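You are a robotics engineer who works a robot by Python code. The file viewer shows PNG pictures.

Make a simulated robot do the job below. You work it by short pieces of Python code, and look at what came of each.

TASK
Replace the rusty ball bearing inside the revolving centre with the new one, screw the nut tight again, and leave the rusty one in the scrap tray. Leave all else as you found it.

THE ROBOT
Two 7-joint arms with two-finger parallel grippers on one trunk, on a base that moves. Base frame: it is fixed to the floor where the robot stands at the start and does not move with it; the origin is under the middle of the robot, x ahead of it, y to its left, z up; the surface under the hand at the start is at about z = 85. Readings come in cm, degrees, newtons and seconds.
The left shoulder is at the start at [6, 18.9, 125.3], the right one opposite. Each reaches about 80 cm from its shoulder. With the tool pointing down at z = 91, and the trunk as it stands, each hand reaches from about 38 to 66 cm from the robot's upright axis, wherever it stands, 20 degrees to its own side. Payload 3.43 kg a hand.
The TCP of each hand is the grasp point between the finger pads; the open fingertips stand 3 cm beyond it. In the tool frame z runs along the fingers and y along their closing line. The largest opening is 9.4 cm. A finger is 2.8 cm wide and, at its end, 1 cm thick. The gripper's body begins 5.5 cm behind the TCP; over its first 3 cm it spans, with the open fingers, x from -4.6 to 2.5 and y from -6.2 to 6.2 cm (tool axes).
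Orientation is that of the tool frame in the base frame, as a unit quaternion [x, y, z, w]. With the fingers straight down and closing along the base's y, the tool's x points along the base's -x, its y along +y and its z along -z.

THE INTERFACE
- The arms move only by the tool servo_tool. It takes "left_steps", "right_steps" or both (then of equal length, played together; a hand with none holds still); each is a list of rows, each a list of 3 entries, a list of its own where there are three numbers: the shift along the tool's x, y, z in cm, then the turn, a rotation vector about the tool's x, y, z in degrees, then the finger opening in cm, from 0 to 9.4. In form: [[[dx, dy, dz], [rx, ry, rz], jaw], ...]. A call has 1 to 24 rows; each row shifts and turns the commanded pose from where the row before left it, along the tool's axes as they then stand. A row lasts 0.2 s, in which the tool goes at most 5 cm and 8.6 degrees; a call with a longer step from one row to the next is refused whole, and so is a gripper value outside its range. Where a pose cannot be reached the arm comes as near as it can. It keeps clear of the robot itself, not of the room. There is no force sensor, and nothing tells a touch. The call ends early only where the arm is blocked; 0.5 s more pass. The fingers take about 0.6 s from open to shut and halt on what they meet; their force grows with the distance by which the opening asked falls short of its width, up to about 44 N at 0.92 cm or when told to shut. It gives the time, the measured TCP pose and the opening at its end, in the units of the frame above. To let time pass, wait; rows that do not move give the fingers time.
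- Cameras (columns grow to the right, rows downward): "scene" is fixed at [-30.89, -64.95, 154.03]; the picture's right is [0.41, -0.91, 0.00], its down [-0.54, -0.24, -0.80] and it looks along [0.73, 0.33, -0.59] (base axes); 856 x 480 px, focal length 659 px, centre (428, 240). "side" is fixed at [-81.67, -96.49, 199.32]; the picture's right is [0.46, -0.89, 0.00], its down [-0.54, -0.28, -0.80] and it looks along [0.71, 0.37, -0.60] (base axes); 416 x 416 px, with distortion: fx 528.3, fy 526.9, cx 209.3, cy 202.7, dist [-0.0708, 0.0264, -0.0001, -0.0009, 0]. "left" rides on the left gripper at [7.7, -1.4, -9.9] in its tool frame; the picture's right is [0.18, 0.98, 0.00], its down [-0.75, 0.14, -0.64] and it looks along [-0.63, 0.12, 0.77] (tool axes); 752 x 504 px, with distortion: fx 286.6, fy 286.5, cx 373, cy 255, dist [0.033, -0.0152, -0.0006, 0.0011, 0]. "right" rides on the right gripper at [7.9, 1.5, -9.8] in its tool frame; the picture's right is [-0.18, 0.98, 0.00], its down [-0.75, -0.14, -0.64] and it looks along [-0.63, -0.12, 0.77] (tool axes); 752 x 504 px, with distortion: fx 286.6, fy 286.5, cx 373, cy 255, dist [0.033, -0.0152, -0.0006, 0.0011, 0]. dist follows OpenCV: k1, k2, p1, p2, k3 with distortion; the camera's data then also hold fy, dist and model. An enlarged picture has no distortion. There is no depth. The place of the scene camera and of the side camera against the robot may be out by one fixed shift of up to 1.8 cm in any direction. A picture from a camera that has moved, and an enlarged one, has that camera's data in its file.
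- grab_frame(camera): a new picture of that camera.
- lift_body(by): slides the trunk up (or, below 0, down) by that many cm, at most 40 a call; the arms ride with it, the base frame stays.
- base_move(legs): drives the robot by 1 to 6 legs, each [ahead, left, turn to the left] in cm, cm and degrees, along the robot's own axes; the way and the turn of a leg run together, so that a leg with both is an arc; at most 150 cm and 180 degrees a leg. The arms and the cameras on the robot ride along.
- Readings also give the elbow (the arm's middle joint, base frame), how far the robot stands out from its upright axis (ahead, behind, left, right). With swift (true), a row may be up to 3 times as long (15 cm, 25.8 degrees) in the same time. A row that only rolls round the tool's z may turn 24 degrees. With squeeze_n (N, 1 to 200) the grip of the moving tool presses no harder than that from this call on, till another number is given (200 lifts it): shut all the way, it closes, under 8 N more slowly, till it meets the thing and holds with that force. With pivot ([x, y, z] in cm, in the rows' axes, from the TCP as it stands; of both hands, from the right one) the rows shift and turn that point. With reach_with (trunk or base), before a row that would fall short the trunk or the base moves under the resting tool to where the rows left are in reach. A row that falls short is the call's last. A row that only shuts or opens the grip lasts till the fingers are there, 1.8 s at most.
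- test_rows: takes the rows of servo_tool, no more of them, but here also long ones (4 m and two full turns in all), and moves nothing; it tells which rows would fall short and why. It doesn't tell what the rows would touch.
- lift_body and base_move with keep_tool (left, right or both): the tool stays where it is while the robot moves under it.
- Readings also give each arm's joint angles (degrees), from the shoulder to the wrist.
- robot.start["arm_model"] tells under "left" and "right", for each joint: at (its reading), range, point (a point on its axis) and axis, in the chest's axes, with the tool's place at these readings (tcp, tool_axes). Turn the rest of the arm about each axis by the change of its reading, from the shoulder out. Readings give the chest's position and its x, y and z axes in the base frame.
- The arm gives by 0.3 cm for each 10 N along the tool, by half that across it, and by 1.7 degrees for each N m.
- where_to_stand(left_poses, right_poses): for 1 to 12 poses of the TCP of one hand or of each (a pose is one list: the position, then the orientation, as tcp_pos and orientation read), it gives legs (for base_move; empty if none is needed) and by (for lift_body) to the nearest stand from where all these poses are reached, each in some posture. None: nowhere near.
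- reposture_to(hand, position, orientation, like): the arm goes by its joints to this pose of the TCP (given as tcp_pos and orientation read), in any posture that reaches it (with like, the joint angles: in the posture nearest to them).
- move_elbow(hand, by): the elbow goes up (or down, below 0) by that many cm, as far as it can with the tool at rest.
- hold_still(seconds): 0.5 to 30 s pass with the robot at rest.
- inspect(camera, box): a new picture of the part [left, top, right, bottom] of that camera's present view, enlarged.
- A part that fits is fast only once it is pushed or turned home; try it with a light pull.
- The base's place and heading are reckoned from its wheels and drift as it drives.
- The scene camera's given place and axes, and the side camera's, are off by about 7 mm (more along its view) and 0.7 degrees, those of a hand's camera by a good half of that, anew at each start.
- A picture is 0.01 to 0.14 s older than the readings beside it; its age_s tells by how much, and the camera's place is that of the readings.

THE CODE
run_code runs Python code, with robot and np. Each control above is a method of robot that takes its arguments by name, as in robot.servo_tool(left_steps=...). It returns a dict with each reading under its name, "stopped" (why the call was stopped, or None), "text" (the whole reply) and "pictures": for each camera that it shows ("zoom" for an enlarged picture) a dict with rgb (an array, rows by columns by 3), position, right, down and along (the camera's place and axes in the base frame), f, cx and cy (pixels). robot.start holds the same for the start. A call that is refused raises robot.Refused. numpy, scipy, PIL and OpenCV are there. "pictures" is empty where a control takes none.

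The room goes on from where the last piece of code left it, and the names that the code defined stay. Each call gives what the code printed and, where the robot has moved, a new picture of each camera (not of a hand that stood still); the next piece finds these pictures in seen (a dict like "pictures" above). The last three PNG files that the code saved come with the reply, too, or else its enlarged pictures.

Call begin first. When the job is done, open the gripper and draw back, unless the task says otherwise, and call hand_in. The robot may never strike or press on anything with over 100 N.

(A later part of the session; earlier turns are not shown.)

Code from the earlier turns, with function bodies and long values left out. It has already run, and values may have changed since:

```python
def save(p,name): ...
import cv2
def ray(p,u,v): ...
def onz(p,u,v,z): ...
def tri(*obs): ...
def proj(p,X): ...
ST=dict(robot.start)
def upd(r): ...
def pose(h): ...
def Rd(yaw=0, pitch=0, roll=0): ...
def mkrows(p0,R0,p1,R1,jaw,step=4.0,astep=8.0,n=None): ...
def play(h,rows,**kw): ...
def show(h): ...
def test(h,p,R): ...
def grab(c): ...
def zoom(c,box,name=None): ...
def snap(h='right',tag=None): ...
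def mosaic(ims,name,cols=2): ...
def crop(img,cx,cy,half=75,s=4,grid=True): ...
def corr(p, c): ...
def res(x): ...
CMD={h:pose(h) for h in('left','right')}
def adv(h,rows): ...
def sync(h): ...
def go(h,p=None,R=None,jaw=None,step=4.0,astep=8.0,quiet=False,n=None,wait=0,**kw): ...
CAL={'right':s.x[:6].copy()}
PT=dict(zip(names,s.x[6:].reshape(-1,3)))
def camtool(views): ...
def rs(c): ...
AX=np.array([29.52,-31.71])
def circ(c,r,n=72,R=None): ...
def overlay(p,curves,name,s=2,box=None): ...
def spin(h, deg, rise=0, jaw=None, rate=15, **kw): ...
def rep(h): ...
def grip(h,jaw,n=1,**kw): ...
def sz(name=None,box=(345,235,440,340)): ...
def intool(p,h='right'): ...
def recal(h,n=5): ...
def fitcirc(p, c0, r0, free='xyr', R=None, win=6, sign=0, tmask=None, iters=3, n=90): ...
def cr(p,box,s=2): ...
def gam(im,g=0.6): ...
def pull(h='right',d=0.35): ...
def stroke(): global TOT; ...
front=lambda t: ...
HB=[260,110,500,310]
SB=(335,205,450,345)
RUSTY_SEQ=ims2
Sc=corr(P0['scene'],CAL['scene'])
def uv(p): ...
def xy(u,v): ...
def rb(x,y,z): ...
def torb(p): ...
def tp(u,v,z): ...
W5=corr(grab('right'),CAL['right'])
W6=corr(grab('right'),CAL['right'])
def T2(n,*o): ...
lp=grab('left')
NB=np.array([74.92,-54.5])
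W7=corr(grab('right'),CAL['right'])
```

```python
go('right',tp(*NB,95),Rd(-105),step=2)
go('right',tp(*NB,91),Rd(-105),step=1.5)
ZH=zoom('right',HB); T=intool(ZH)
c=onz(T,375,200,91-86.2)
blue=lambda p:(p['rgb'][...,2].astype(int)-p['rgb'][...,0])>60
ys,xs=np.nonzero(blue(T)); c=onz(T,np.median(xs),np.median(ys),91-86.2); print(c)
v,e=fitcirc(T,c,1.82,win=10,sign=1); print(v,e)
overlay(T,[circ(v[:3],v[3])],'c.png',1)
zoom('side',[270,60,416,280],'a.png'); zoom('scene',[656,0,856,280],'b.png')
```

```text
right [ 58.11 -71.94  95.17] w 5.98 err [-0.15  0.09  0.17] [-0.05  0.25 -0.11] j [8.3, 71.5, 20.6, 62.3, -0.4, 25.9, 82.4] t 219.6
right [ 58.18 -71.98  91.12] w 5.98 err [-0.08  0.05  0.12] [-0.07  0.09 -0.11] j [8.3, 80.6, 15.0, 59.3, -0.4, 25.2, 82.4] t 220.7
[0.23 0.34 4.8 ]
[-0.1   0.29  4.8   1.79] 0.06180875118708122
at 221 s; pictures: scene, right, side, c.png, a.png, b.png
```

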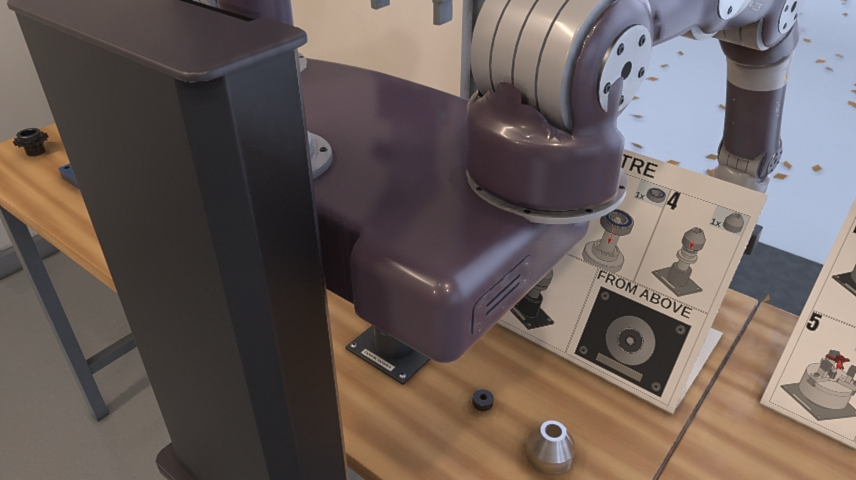

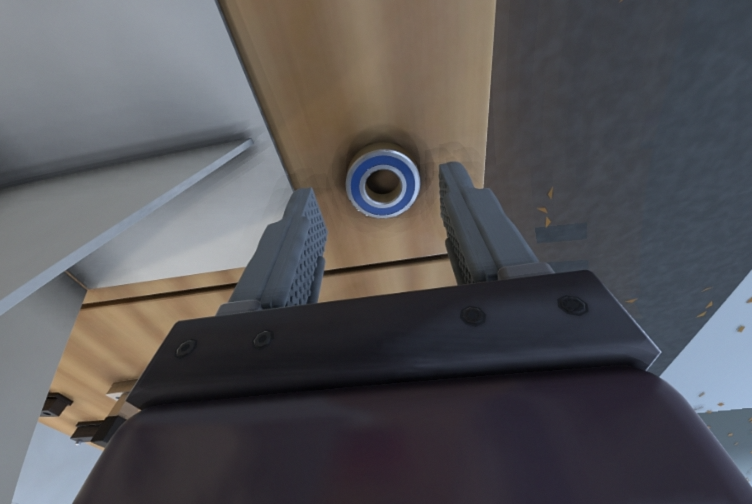

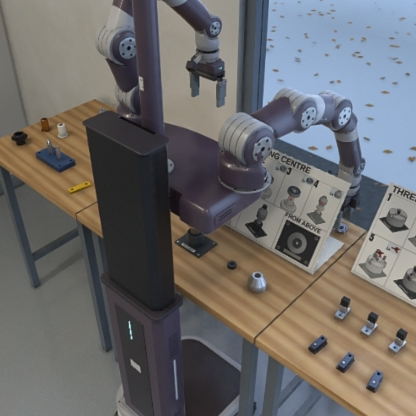

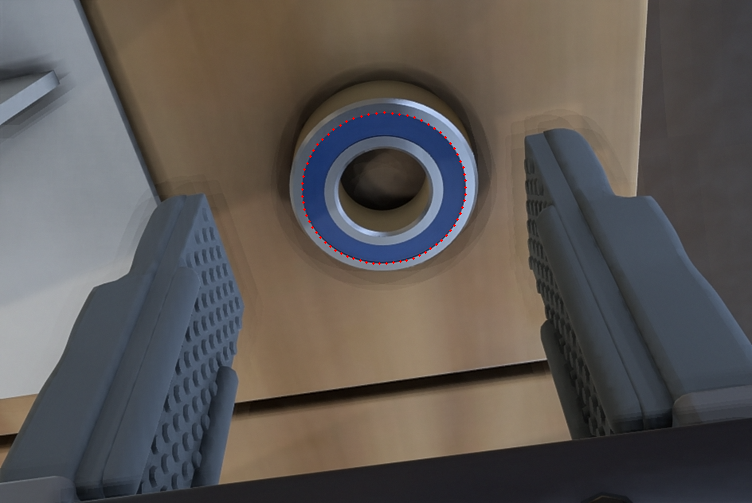

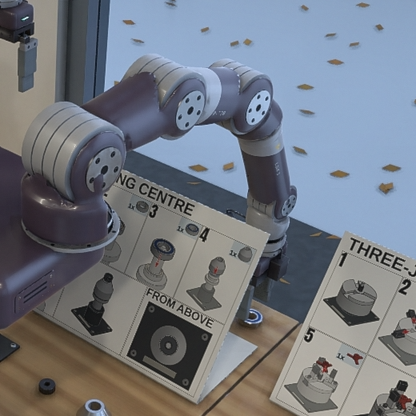

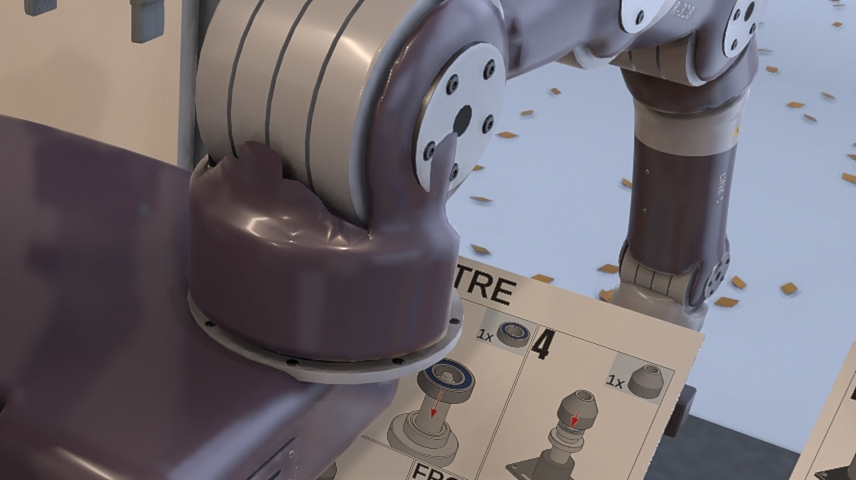

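```python
p,R=CMD['right']; q=p+R.apply([-0.15,0.29,0]); q[2]=89
go('right',q,step=1)
q[2]=88.0
go('right',q,step=0.5)
ZH=zoom('right',HB); T=intool(ZH); v,e=fitcirc(T,[0,0,ST['right_tcp_pos'][2]-86.2],1.8,win=14,sign=1); print(v,e)
overlay(T,[circ(v[:3],v[3])],'c.png',1)
```

```text
right [ 58.54 -72.22  89.08] w 5.98 err [0.04 0.03 0.08] [-0.07  0.09 -0.11] j [8.4, 85.5, 13.4, 54.7, -0.4, 26.5, 82.3] t 221.5
right [ 58.49 -72.26  88.05] w 5.98 err [-0.01 -0.01  0.05] [-0.07  0.09 -0.11] j [8.5, 87.9, 12.8, 52.6, -0.4, 26.7, 82.2] t 222.5
[ 0.1  -0.02  1.85  1.79] 0.04358251058511311
at 223 s; pictures: scene, right, side, c.png
```

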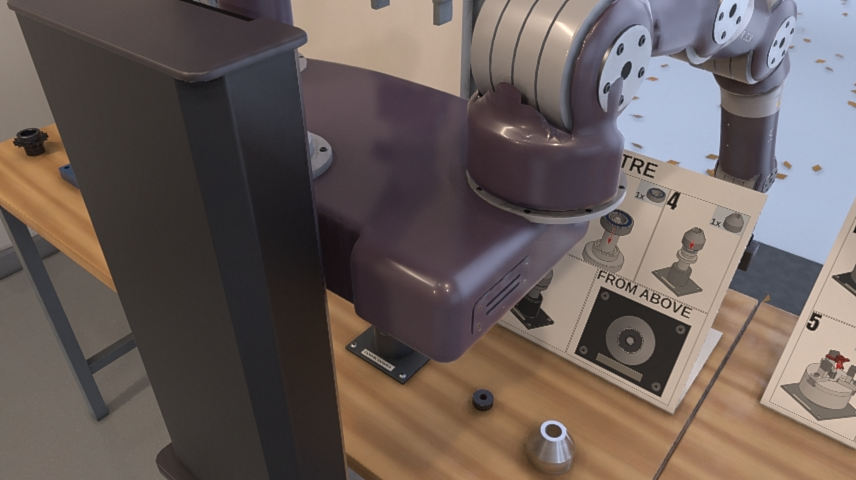

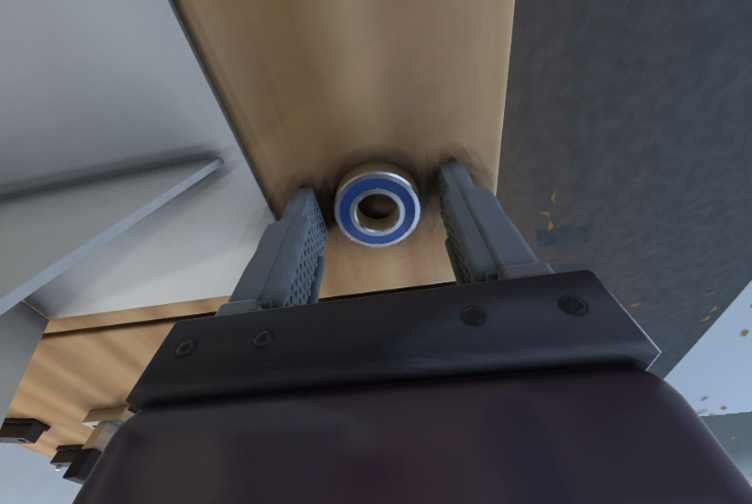

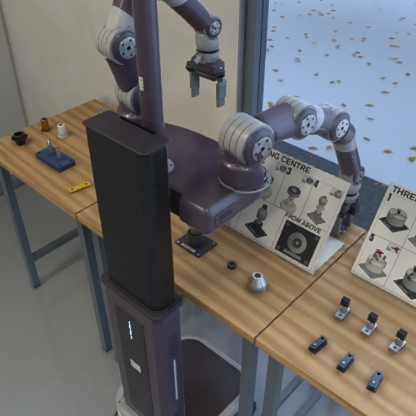

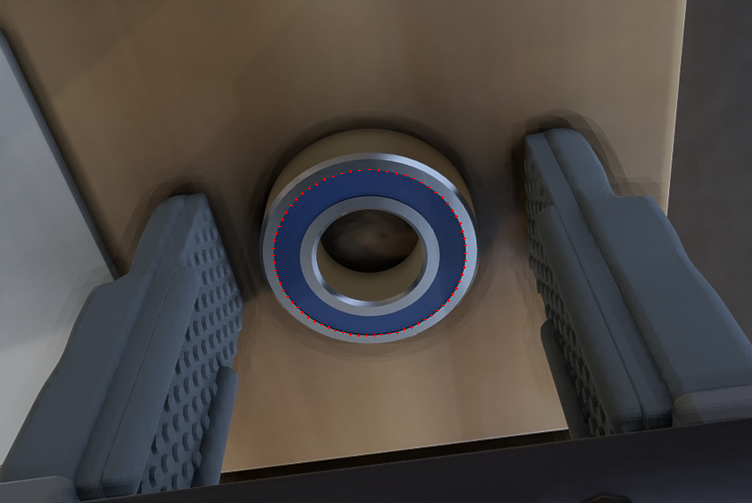

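```python
def bfit(z=1.85,c=(0,0),free='xyr',r=1.8):
    Z=zoom('right',HB); T=intool(Z); v,e=fitcirc(T,[*c,z],r,win=14,sign=1,free=free); print('fit',v,round(e,2)); return Z,v
grip('right',0,squeeze_n=20)
a,v=bfit()
go('right',CMD['right'][0]+[0,0,0.8],step=0.4)
b,v=bfit()
upd(robot.hold_still(seconds=3))
c,v=bfit(); print(ST['right_gripper_width'])
mosaic([cr(x,[200,80,560,400],2) for x in (a,b,c)],'a.png',3)
```

```text
right [ 58.28 -72.18  88.03] w 4.09 err [-0.22  0.07  0.03] [0.34 0.12 0.3 ] j [8.6, 87.8, 13.0, 52.8, 0.3, 26.5, 81.0] t 224.1
fit [0.01 0.06 1.85 1.8 ] 0.2
right [ 58.37 -72.05  88.79] w 4.09 err [-0.13  0.2  -0.01] [0.27 0.21 0.3 ] j [8.5, 85.8, 13.6, 54.5, 0.3, 26.2, 81.0] t 224.9
fit [0.01 0.06 1.85 1.8 ] 0.19
fit [0.01 0.06 1.85 1.8 ] 0.04
4.09
at 228 s; pictures: scene, right, side
```

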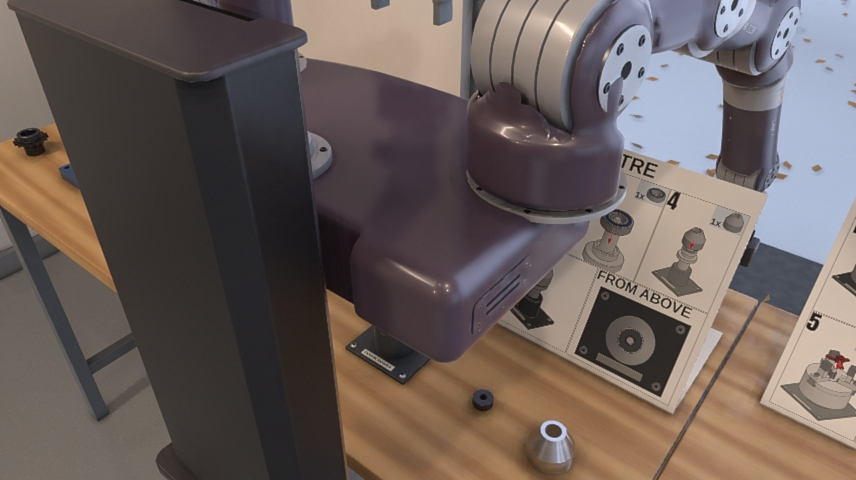

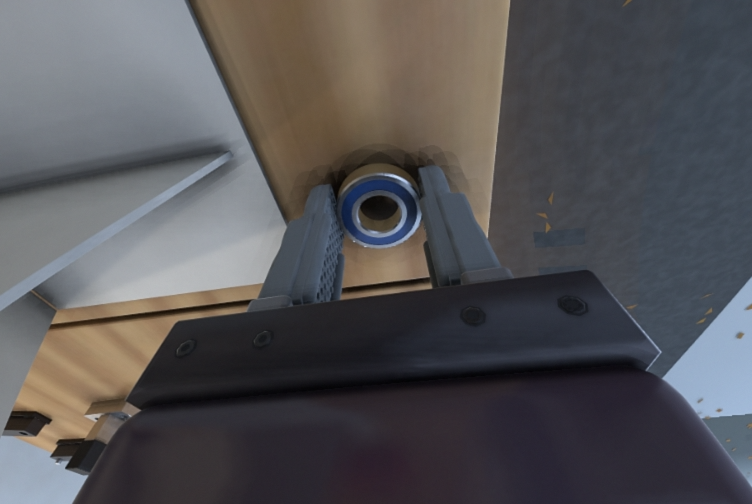

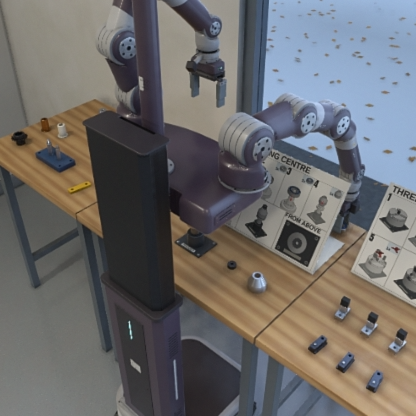

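```python
q=CMD['right'][0].copy()
for z in (93,103,113,120):
    q[2]=z; go('right',q,step=1.5); a,v=bfit()
    assert ST['right_gripper_width']>3.9
go('right',tp(58,-54,122),Rd(-75),step=2,astep=5)
go('right',rb(26,-32,122),Rd(-15),step=2,astep=6); a,v=bfit()
```

```text
right [ 58.52 -72.19  93.2 ] w 4.09 err [0.02 0.06 0.2 ] [0.27 0.21 0.3 ] j [8.6, 76.7, 15.8, 61.7, 0.3, 25.9, 81.0] t 228.9
fit [0.01 0.06 1.85 1.8 ] 0.21
right [ 58.37 -72.19 103.15] w 4.09 err [-0.13  0.06  0.15] [0.27 0.21 0.3 ] j [8.6, 58.8, 17.5, 74.7, 0.3, 29.1, 81.0] t 230.6
fit [0.01 0.06 1.85 1.8 ] 0.2
right [ 58.43 -72.12 113.14] w 4.09 err [-0.07  0.13  0.14] [0.27 0.21 0.3 ] j [8.5, 45.0, 15.5, 82.0, 0.2, 37.5, 81.1] t 232.5
fit [0.01 0.06 1.85 1.8 ] 0.23
right [ 58.28 -72.08 120.24] w 4.09 err [-0.22  0.17  0.24] [0.27 0.21 0.3 ] j [8.6, 37.9, 12.5, 83.8, 0.2, 45.9, 81.1] t 233.9
fit [0.01 0.06 1.85 1.8 ] 0.17
right [ 41.88 -67.07 121.95] w 4.09 err [-0.17  0.1  -0.05] [ 0.    0.   -0.05] j [12.2, 6.9, 23.5, 121.1, 0.1, 28.5, 47.9] t 236.2
right [ 32.32 -71.33 122.13] w 4.09 err [-0.11  0.03  0.13] [-0.1   0.13  0.07] j [31.9, -0.7, 26.0, 131.2, -0.6, 23.3, -31.4] t 238.8
fit [0.01 0.06 1.85 1.79] 0.19
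at 239 s; pictures: scene, right, side, 354_zoom.png, 356_zoom.png, 359_zoom.png
```

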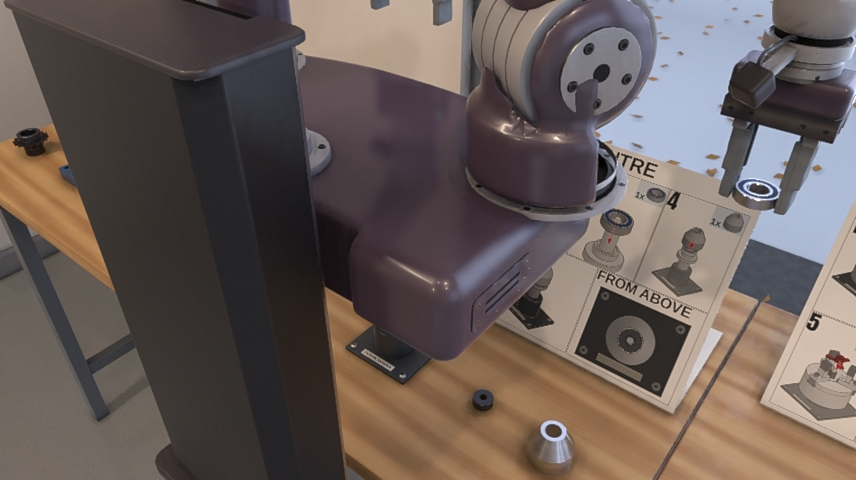

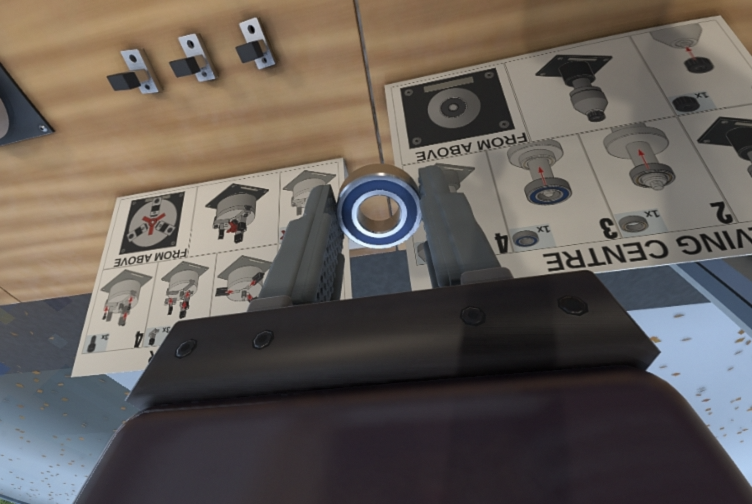

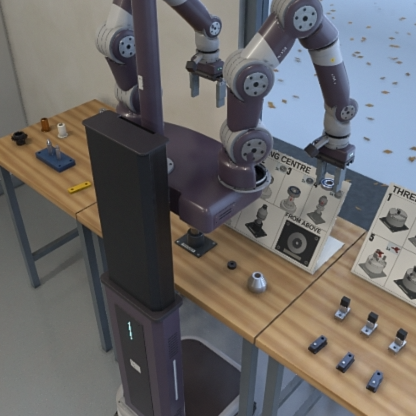

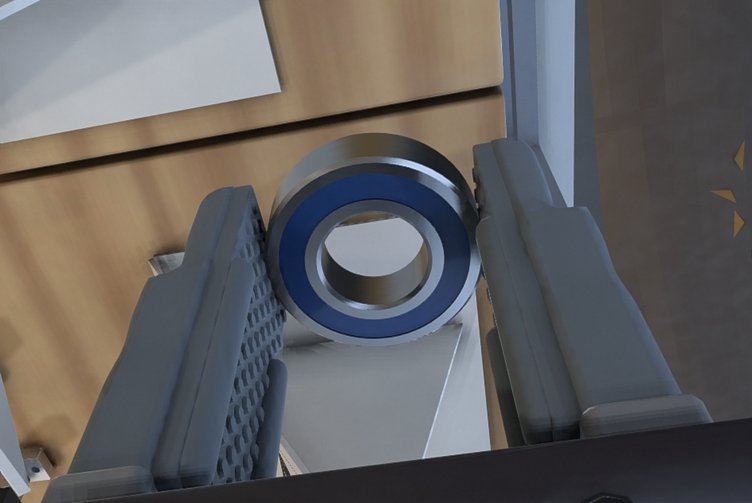

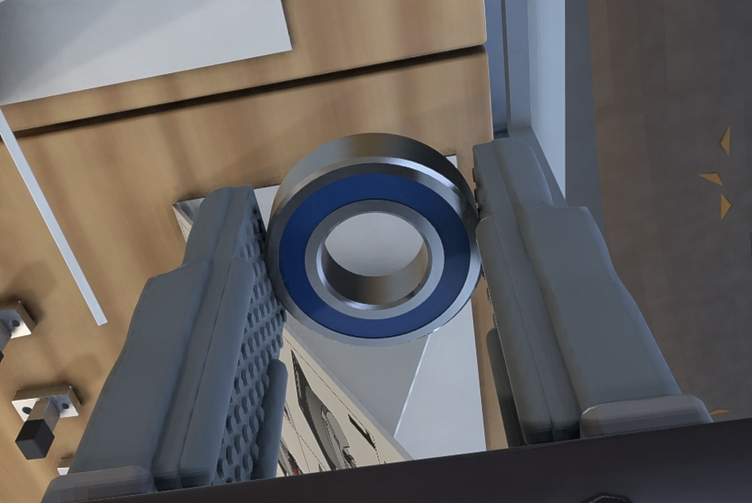

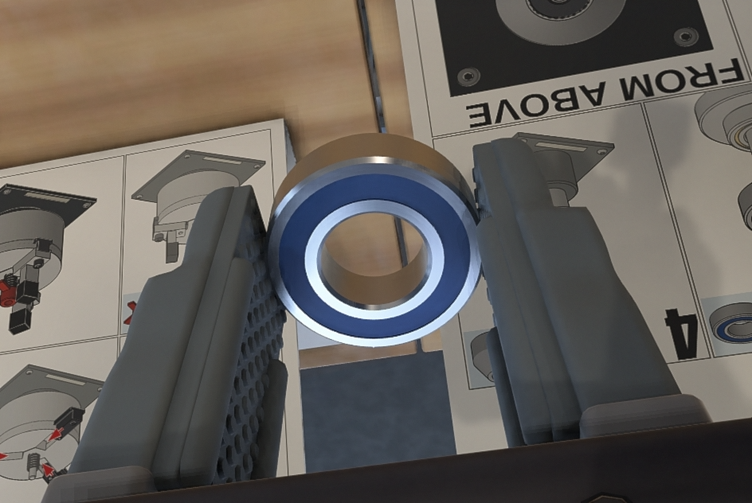

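```python
r=upd(robot.base_move(legs=[[-14,0,0]])); print(r['stopped'],ST['robot x, y, heading']); sync('right'); sync('left')
go('right',rb(38,-26,120),Rd(-15),step=2); a,v=bfit()
r=upd(robot.base_move(legs=[[-17,0,0]])); print(r['stopped'],ST['robot x, y, heading']); sync('right'); sync('left')
print(uv(np.array(ST['robot x, y, heading'][:2])))
d=torb([-7,-0.3,0]); print(d)
r=upd(robot.base_move(legs=[[float(d[0]),float(d[1]),0],[0,0,float(-ST['robot x, y, heading'][2])]])); print(r['stopped'],ST['robot x, y, heading'])
r=upd(robot.base_move(legs=[[5,0,0]])); print(r['stopped'],ST['robot x, y, heading'])
r=upd(robot.lift_body(by=-9)); print(ST['chest position'],ST['right_tcp_pos'],ST['left_tcp_pos'])
sync('right'); sync('left'); a,v=bfit()
```

```text
None [1.71, -30.25, -15.0]
right [ 31.88 -65.26 120.03] w 4.09 err [ 0.19 -0.06  0.03] [-0.21  0.14  0.18] j [12.1, 15.5, 24.0, 112.6, -0.5, 27.9, -11.6] t 242.6
fit [0.01 0.06 1.85 1.79] 0.18
None [-14.69, -26.3, -14.9]
[ -7.38 -29.21]
[ 0.75 27.1   0.  ]
None [-6.76, -0.68, -0.1]
None [-1.54, -0.09, -0.4]
[-1.83, -0.3, 128.36] [36.13, -26.29, 110.89] [28.12, 14.61, 121.24]
fit [0.01 0.06 1.85 1.79] 0.19
at 251 s; pictures: scene, right, left, side, 363_zoom.png, 368_zoom.png
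```

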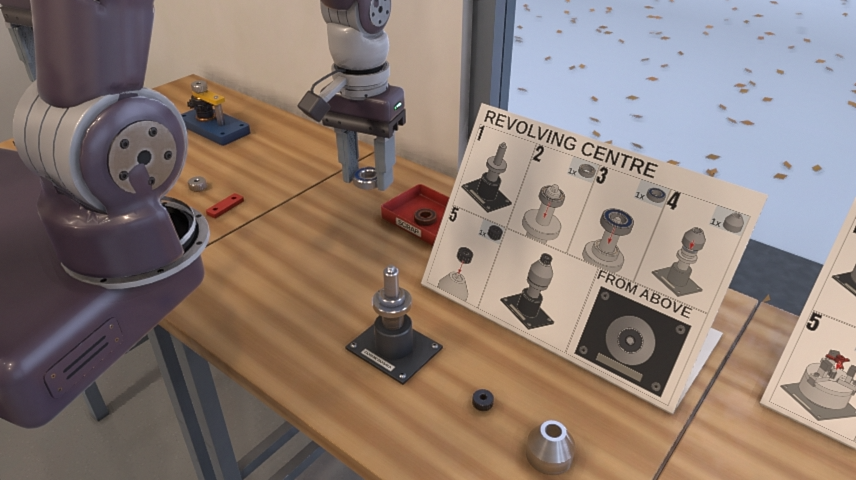

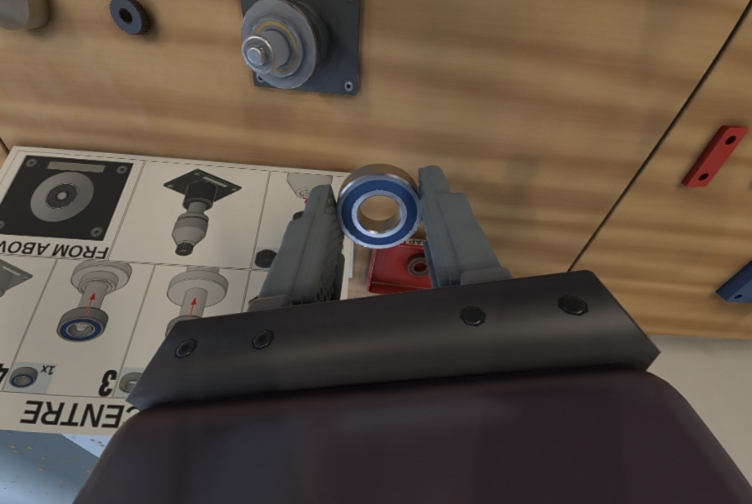

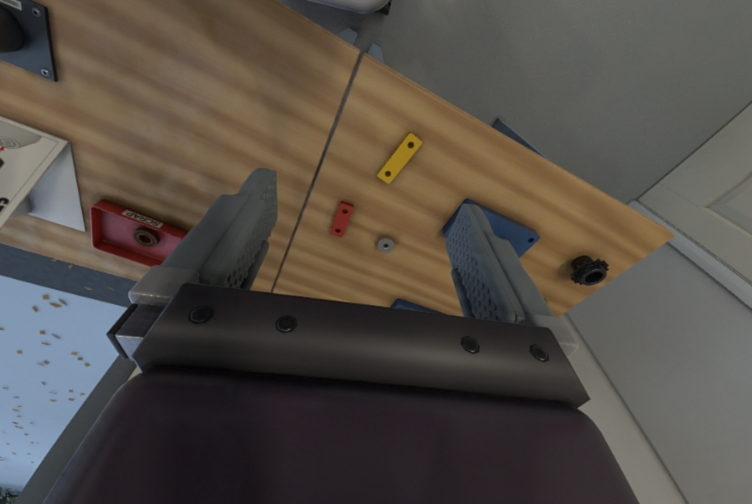

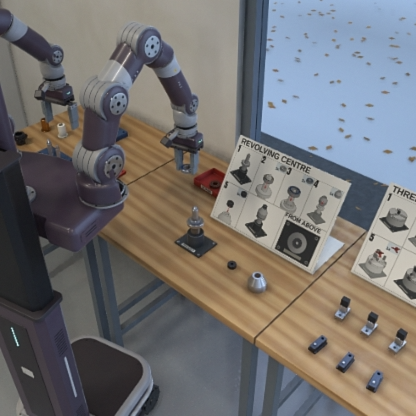

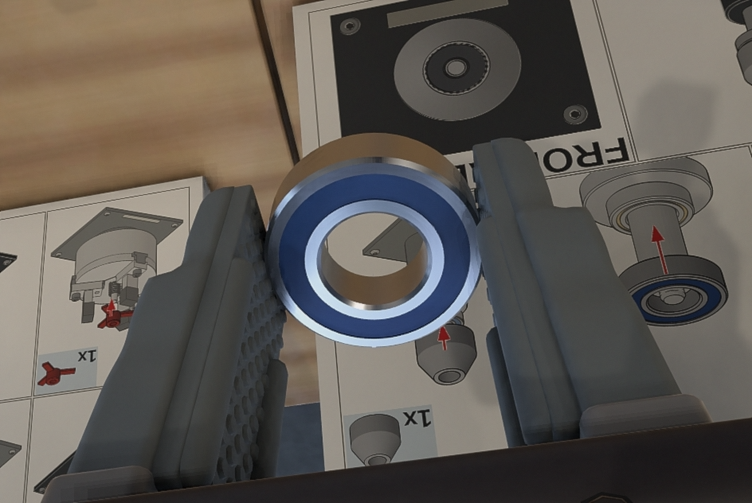

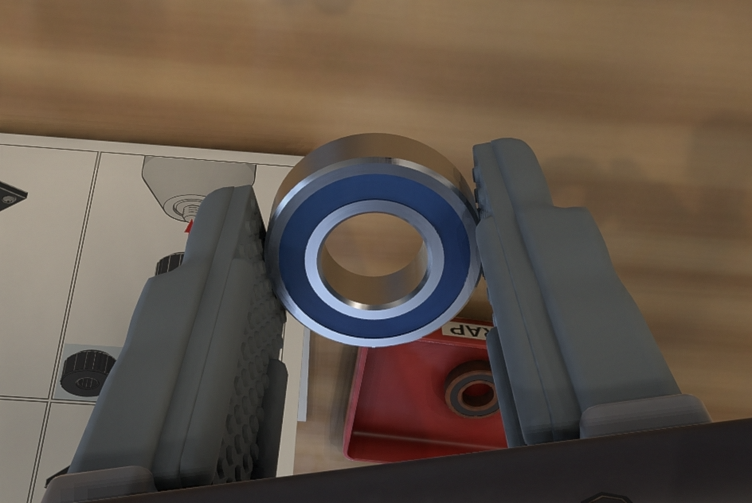

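```python
def screws(p,guess,rad=14):
    # dark socket centres near the predicted pixels
    g=cv2.GaussianBlur(p['rgb'].astype(np.float32).mean(2),(0,0),2.0); out={}
    for k,(u,v) in guess.items():
        u=int(round(u));v=int(round(v))
        if not(rad<u<g.shape[1]-rad-1 and rad<v<g.shape[0]-rad-1): continue
        w=g[v-rad:v+rad+1,u-rad:u+rad+1]; j,i=np.unravel_index(w.argmin(),w.shape)
        u2,v2=u-rad+i,v-rad+j; w=g[v2-5:v2+6,u2-5:u2+6]; m=np.clip(w.min()+14-w,0,None)
        yy,xx=np.mgrid[-5:6,-5:6]; out[k]=(u2+(m*xx).sum()/m.sum(),v2+(m*yy).sum()/m.sum())
    return out
go('right',[31,-31.7,108],Rd(0),step=2)
Z=zoom('right',[290,20,470,200],'a.png'); Q=corr(Z,CAL['right'])
print({k:proj(Q,PT[k])[0] for k in 'ABCD'}, proj(Q,[*AX,100.1]))
```

```text
right [ 31.06 -31.63 108.08] w 4.09 err [0.06 0.07 0.08] [0.   0.   0.34] j [24.5, 14.4, 28.7, 117.4, 0.2, 19.5, -25.2] t 251.9
{'A': array([216.07,  50.28]), 'B': array([502.74,  78.81]), 'C': array([221.61, 289.55]), 'D': array([465.31, 310.1 ])} [[349.08 328.38]]
at 252 s; pictures: scene, right, side, a.png
```

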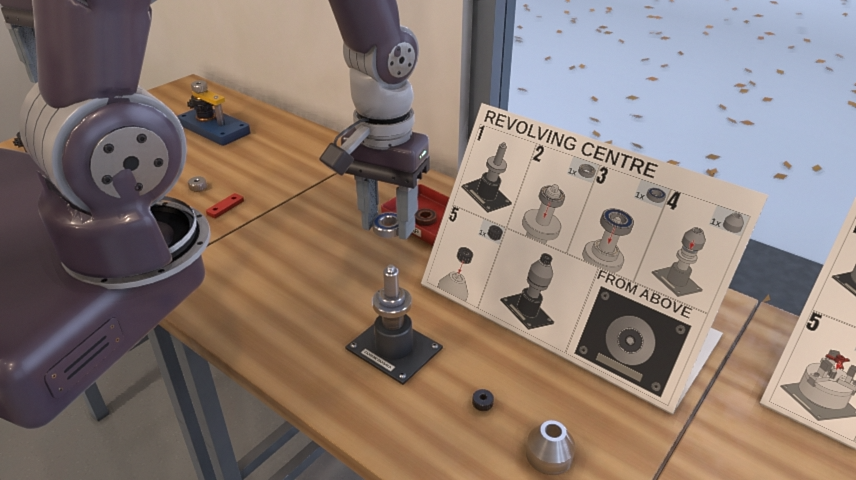

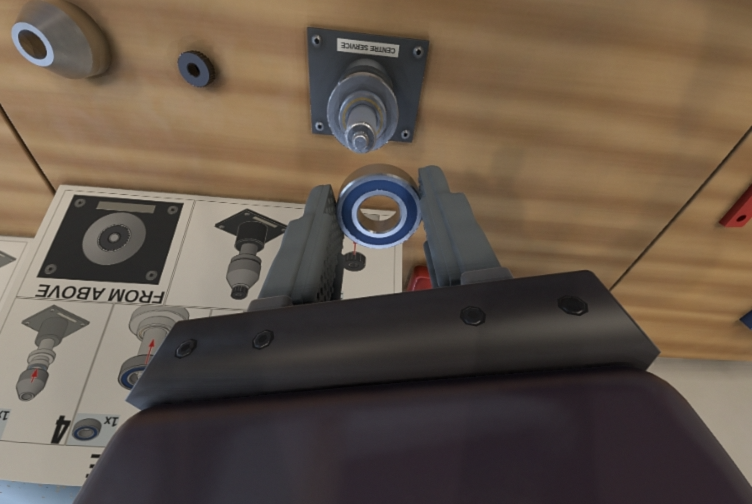

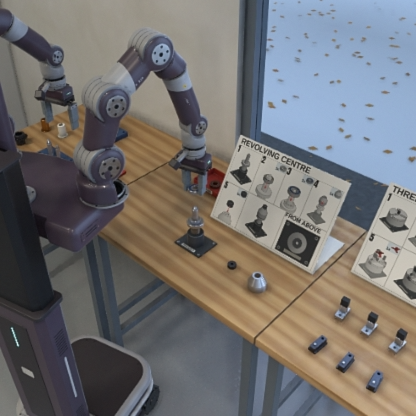

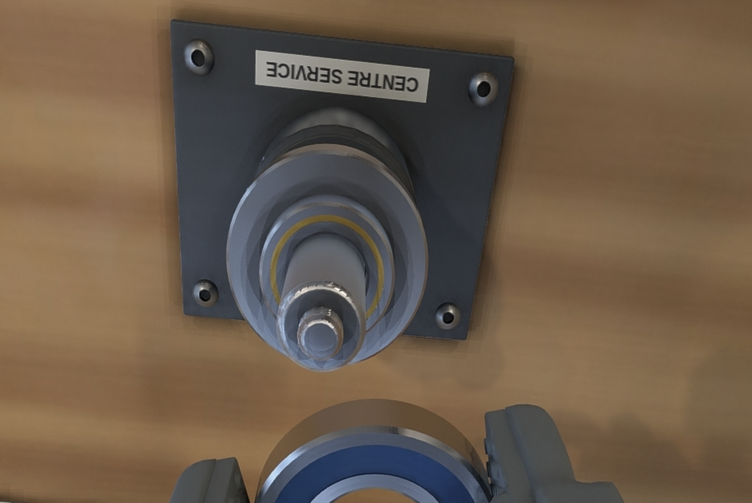

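```python
sc=screws(Q,dict(A=(199,58),B=(484,89),C=(205,294),D=(448,317)),6); print(sc)
Ws={k:onz(Q,*v,85.77) for k,v in sc.items()}; print({k:Ws[k]-PT[k] for k in Ws})
st=onz(Q,320,336,100.1); print('stud',st, 'mean',np.mean(list(Ws.values()),0))
AX2=(st[:2]*2+np.mean(list(Ws.values()),0)[:2])/3; print(AX2)
# where the rusty one sat in the hand, for reference
for i in (0,3,4):
    T=intool(RUSTY_SEQ[i]); print(fitcirc(T,[0,0,1.3],1.8,win=12,sign=1,tmask=(lambda t:(t<110)|(t>250)) if i==0 else None))
go('right',[*AX2,106],Rd(0),step=1)
go('right',[*AX2,104.6],Rd(0),step=1)
recal('right',3)
go('right',[*AX2,103.92],Rd(0),step=1)
a=zoom('right',HB); s_=sz(box=SB)
mosaic([gam(cr(x,[200,0,560,400],2)) for x in (RUSTY_SEQ[4],a)]+[gam(cr(s_,[250,40,610,440],2))],'a.png',3)
```

```text
{'A': (np.float64(197.18363106714222), np.float64(56.479255779327374)), 'B': (np.float64(484.12313820772704), np.float64(88.32063111103788)), 'C': (np.float64(204.58135245513455), np.float64(296.0809960461469)), 'D': (np.float64(448.19477180399514), np.float64(318.15440565156126))}
{'A': array([ 0.04, -0.63,  0.04]), 'B': array([ 0.14, -0.61,  0.04]), 'C': array([ 0.11, -0.7 , -0.03]), 'D': array([ 0.19, -0.66, -0.06])}
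stud [ 29.56 -32.35 100.1 ] mean [ 29.66 -32.37  85.77]
[ 29.59 -32.36]
(array([-0.02,  0.04,  1.3 ,  1.83]), 0.15839982790242896)
(array([-0.13,  0.04,  1.3 ,  1.93]), 0.9974782048511923)
(array([-0.13,  0.04,  1.3 ,  1.92]), 1.117030632584831)
right [ 29.67 -32.44 105.97] w 4.09 err [ 0.08 -0.08 -0.03] [0.   0.11 0.34] j [27.1, 16.2, 31.2, 117.8, 0.3, 14.9, -27.9] t 252.8
right [ 29.75 -32.34 104.55] w 4.09 err [ 0.16  0.02 -0.05] [0.   0.   0.34] j [27.0, 18.3, 32.5, 116.8, 0.2, 12.5, -27.6] t 253.7
recal [0.1 0.  0. ] [0.   0.04 0.34]
right [ 29.66 -32.35 103.77] w 4.09 err [ 0.07  0.01 -0.15] [ 0.11  0.11 -0.23] j [27.0, 19.3, 33.1, 116.3, 0.2, 11.4, -27.2] t 254.3
at 254 s; pictures: scene, right, side
```

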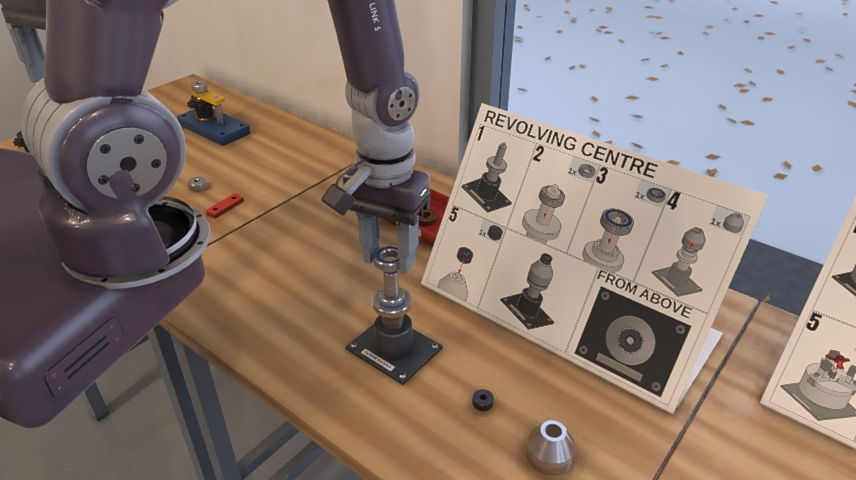

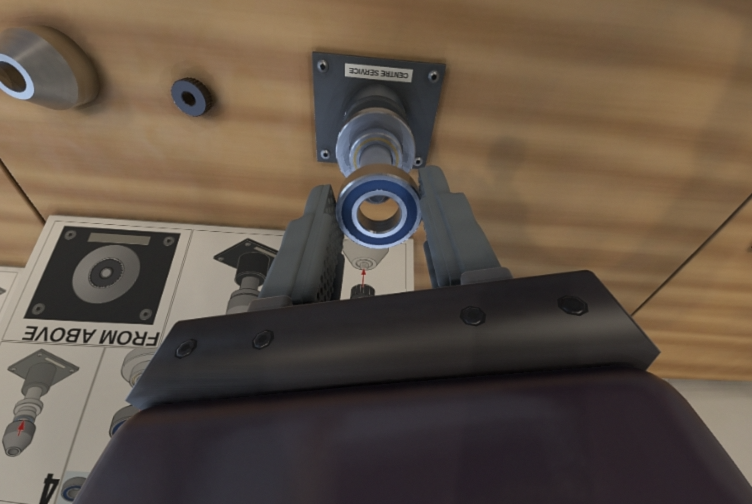

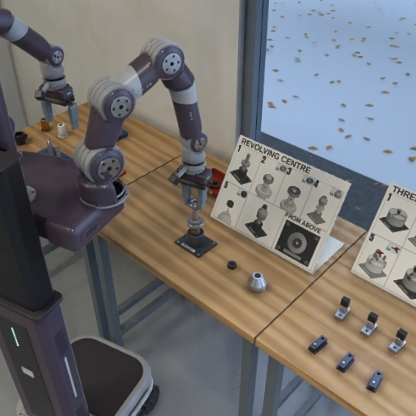

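```python
go('right',[*AX2,102.75],Rd(0),step=0.5)
def conc(zb=1.85,name='a.png'):
    Z=zoom('right',[310,130,450,270]); T=intool(Z)
    v,e=fitcirc(T,[0,0.05,zb],1.8,win=14,sign=1); print('bearing',v,e)
    z=ST['right_tcp_pos'][2]
    S_=sz(box=(360,235,425,315))
    im=overlay(T,[circ(v[:3],v[3]),circ([v[0],v[1],z-100.1],0.4,30),circ([v[0],v[1],z-99.33],0.85,40)],None,2,[130,0,620,500])
    im2=overlay(S_,[circ([*AX,z-zb],1.8,50)],None,2,[180,0,670,480])
    im2=cv2.copyMakeBorder(im2,0,im.shape[0]-im2.shape[0],0,0,0)
    mosaic([im,im2],name); return T,S_
T,S_=conc()
```

```text
right [ 29.52 -32.38 102.79] w 4.09 err [-0.07 -0.02  0.04] [ 0.11  0.11 -0.23] j [27.1, 21.1, 34.1, 115.2, 0.2, 9.6, -27.3] t 255.4
bearing [0.   0.06 1.85 1.8 ] 0.22226354399392034
at 255 s; pictures: scene, right, side, a.png
```

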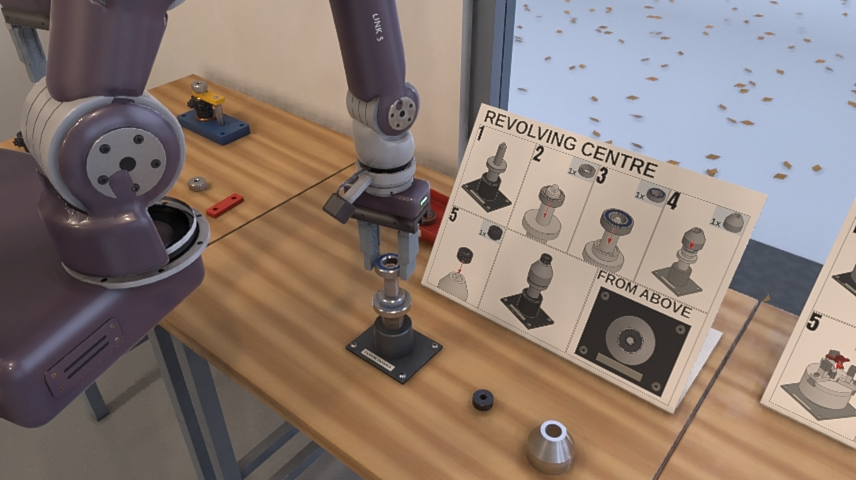

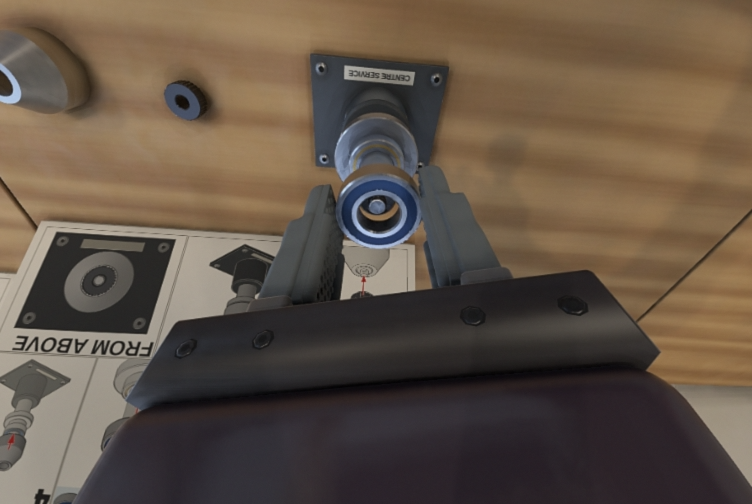

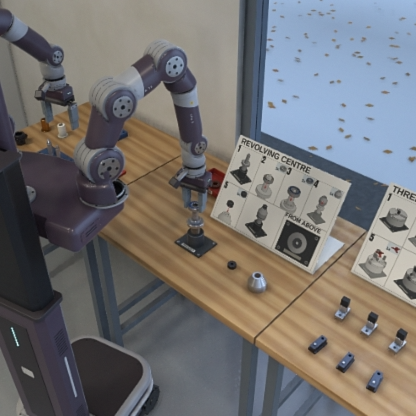

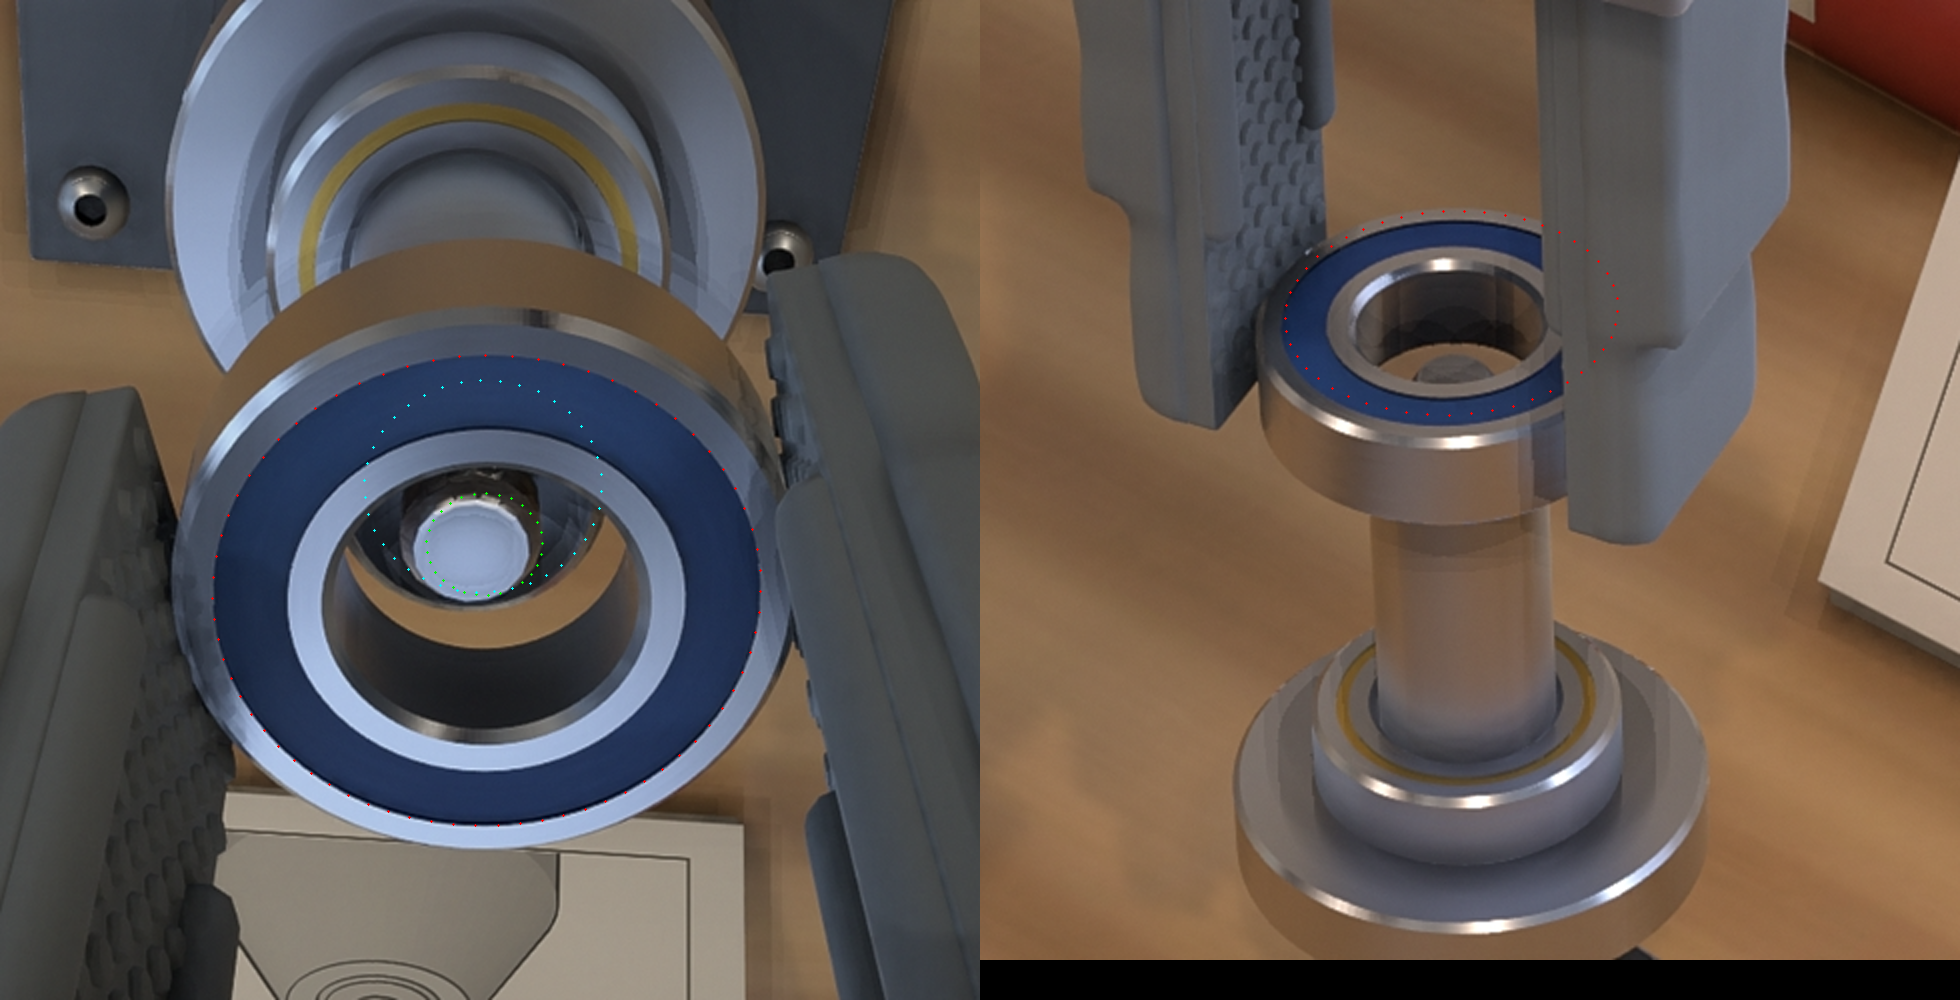

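```python
AX2=AX2+[0.02,-0.08]
go('right',[*AX2,102.75],Rd(0))
for z in (102.4,102.1,101.8,101.4):
    go('right',[*AX2,z],Rd(0),n=2)
    if ST['right_tcp_pos'][2]-z>0.25: print('hang'); break
T,S_=conc()
```

```text
right [ 29.46 -32.46 102.72] w 4.09 err [-0.15 -0.02 -0.03] [ 0.11  0.11 -0.23] j [27.3, 21.1, 34.1, 115.2, 0.3, 9.6, -27.6] t 255.8
right [ 29.55 -32.51 102.47] w 4.09 err [-0.06 -0.07  0.07] [ 0.11  0.11 -0.23] j [27.3, 21.7, 34.4, 114.9, 0.1, 9.1, -27.4] t 256.5
right [ 29.55 -32.51 102.17] w 4.09 err [-0.06 -0.07  0.07] [ 0.11  0.11 -0.23] j [27.3, 22.1, 34.6, 114.6, -0.1, 8.7, -27.2] t 257.3
right [ 29.42 -32.47 101.9 ] w 4.09 err [-0.19 -0.03  0.1 ] [ 0.11  0.11 -0.23] j [27.3, 22.5, 34.8, 114.4, -0.1, 8.4, -27.2] t 257.9
right [ 29.39 -32.53 101.38] w 4.09 err [-0.22 -0.09 -0.02] [ 0.23  0.23 -0.23] j [27.4, 23.4, 35.1, 113.8, 0.4, 7.9, -27.7] t 258.7
bearing [0.   0.06 1.85 1.79] 0.12501463338446817
at 259 s; pictures: scene, right, side, a.png
```

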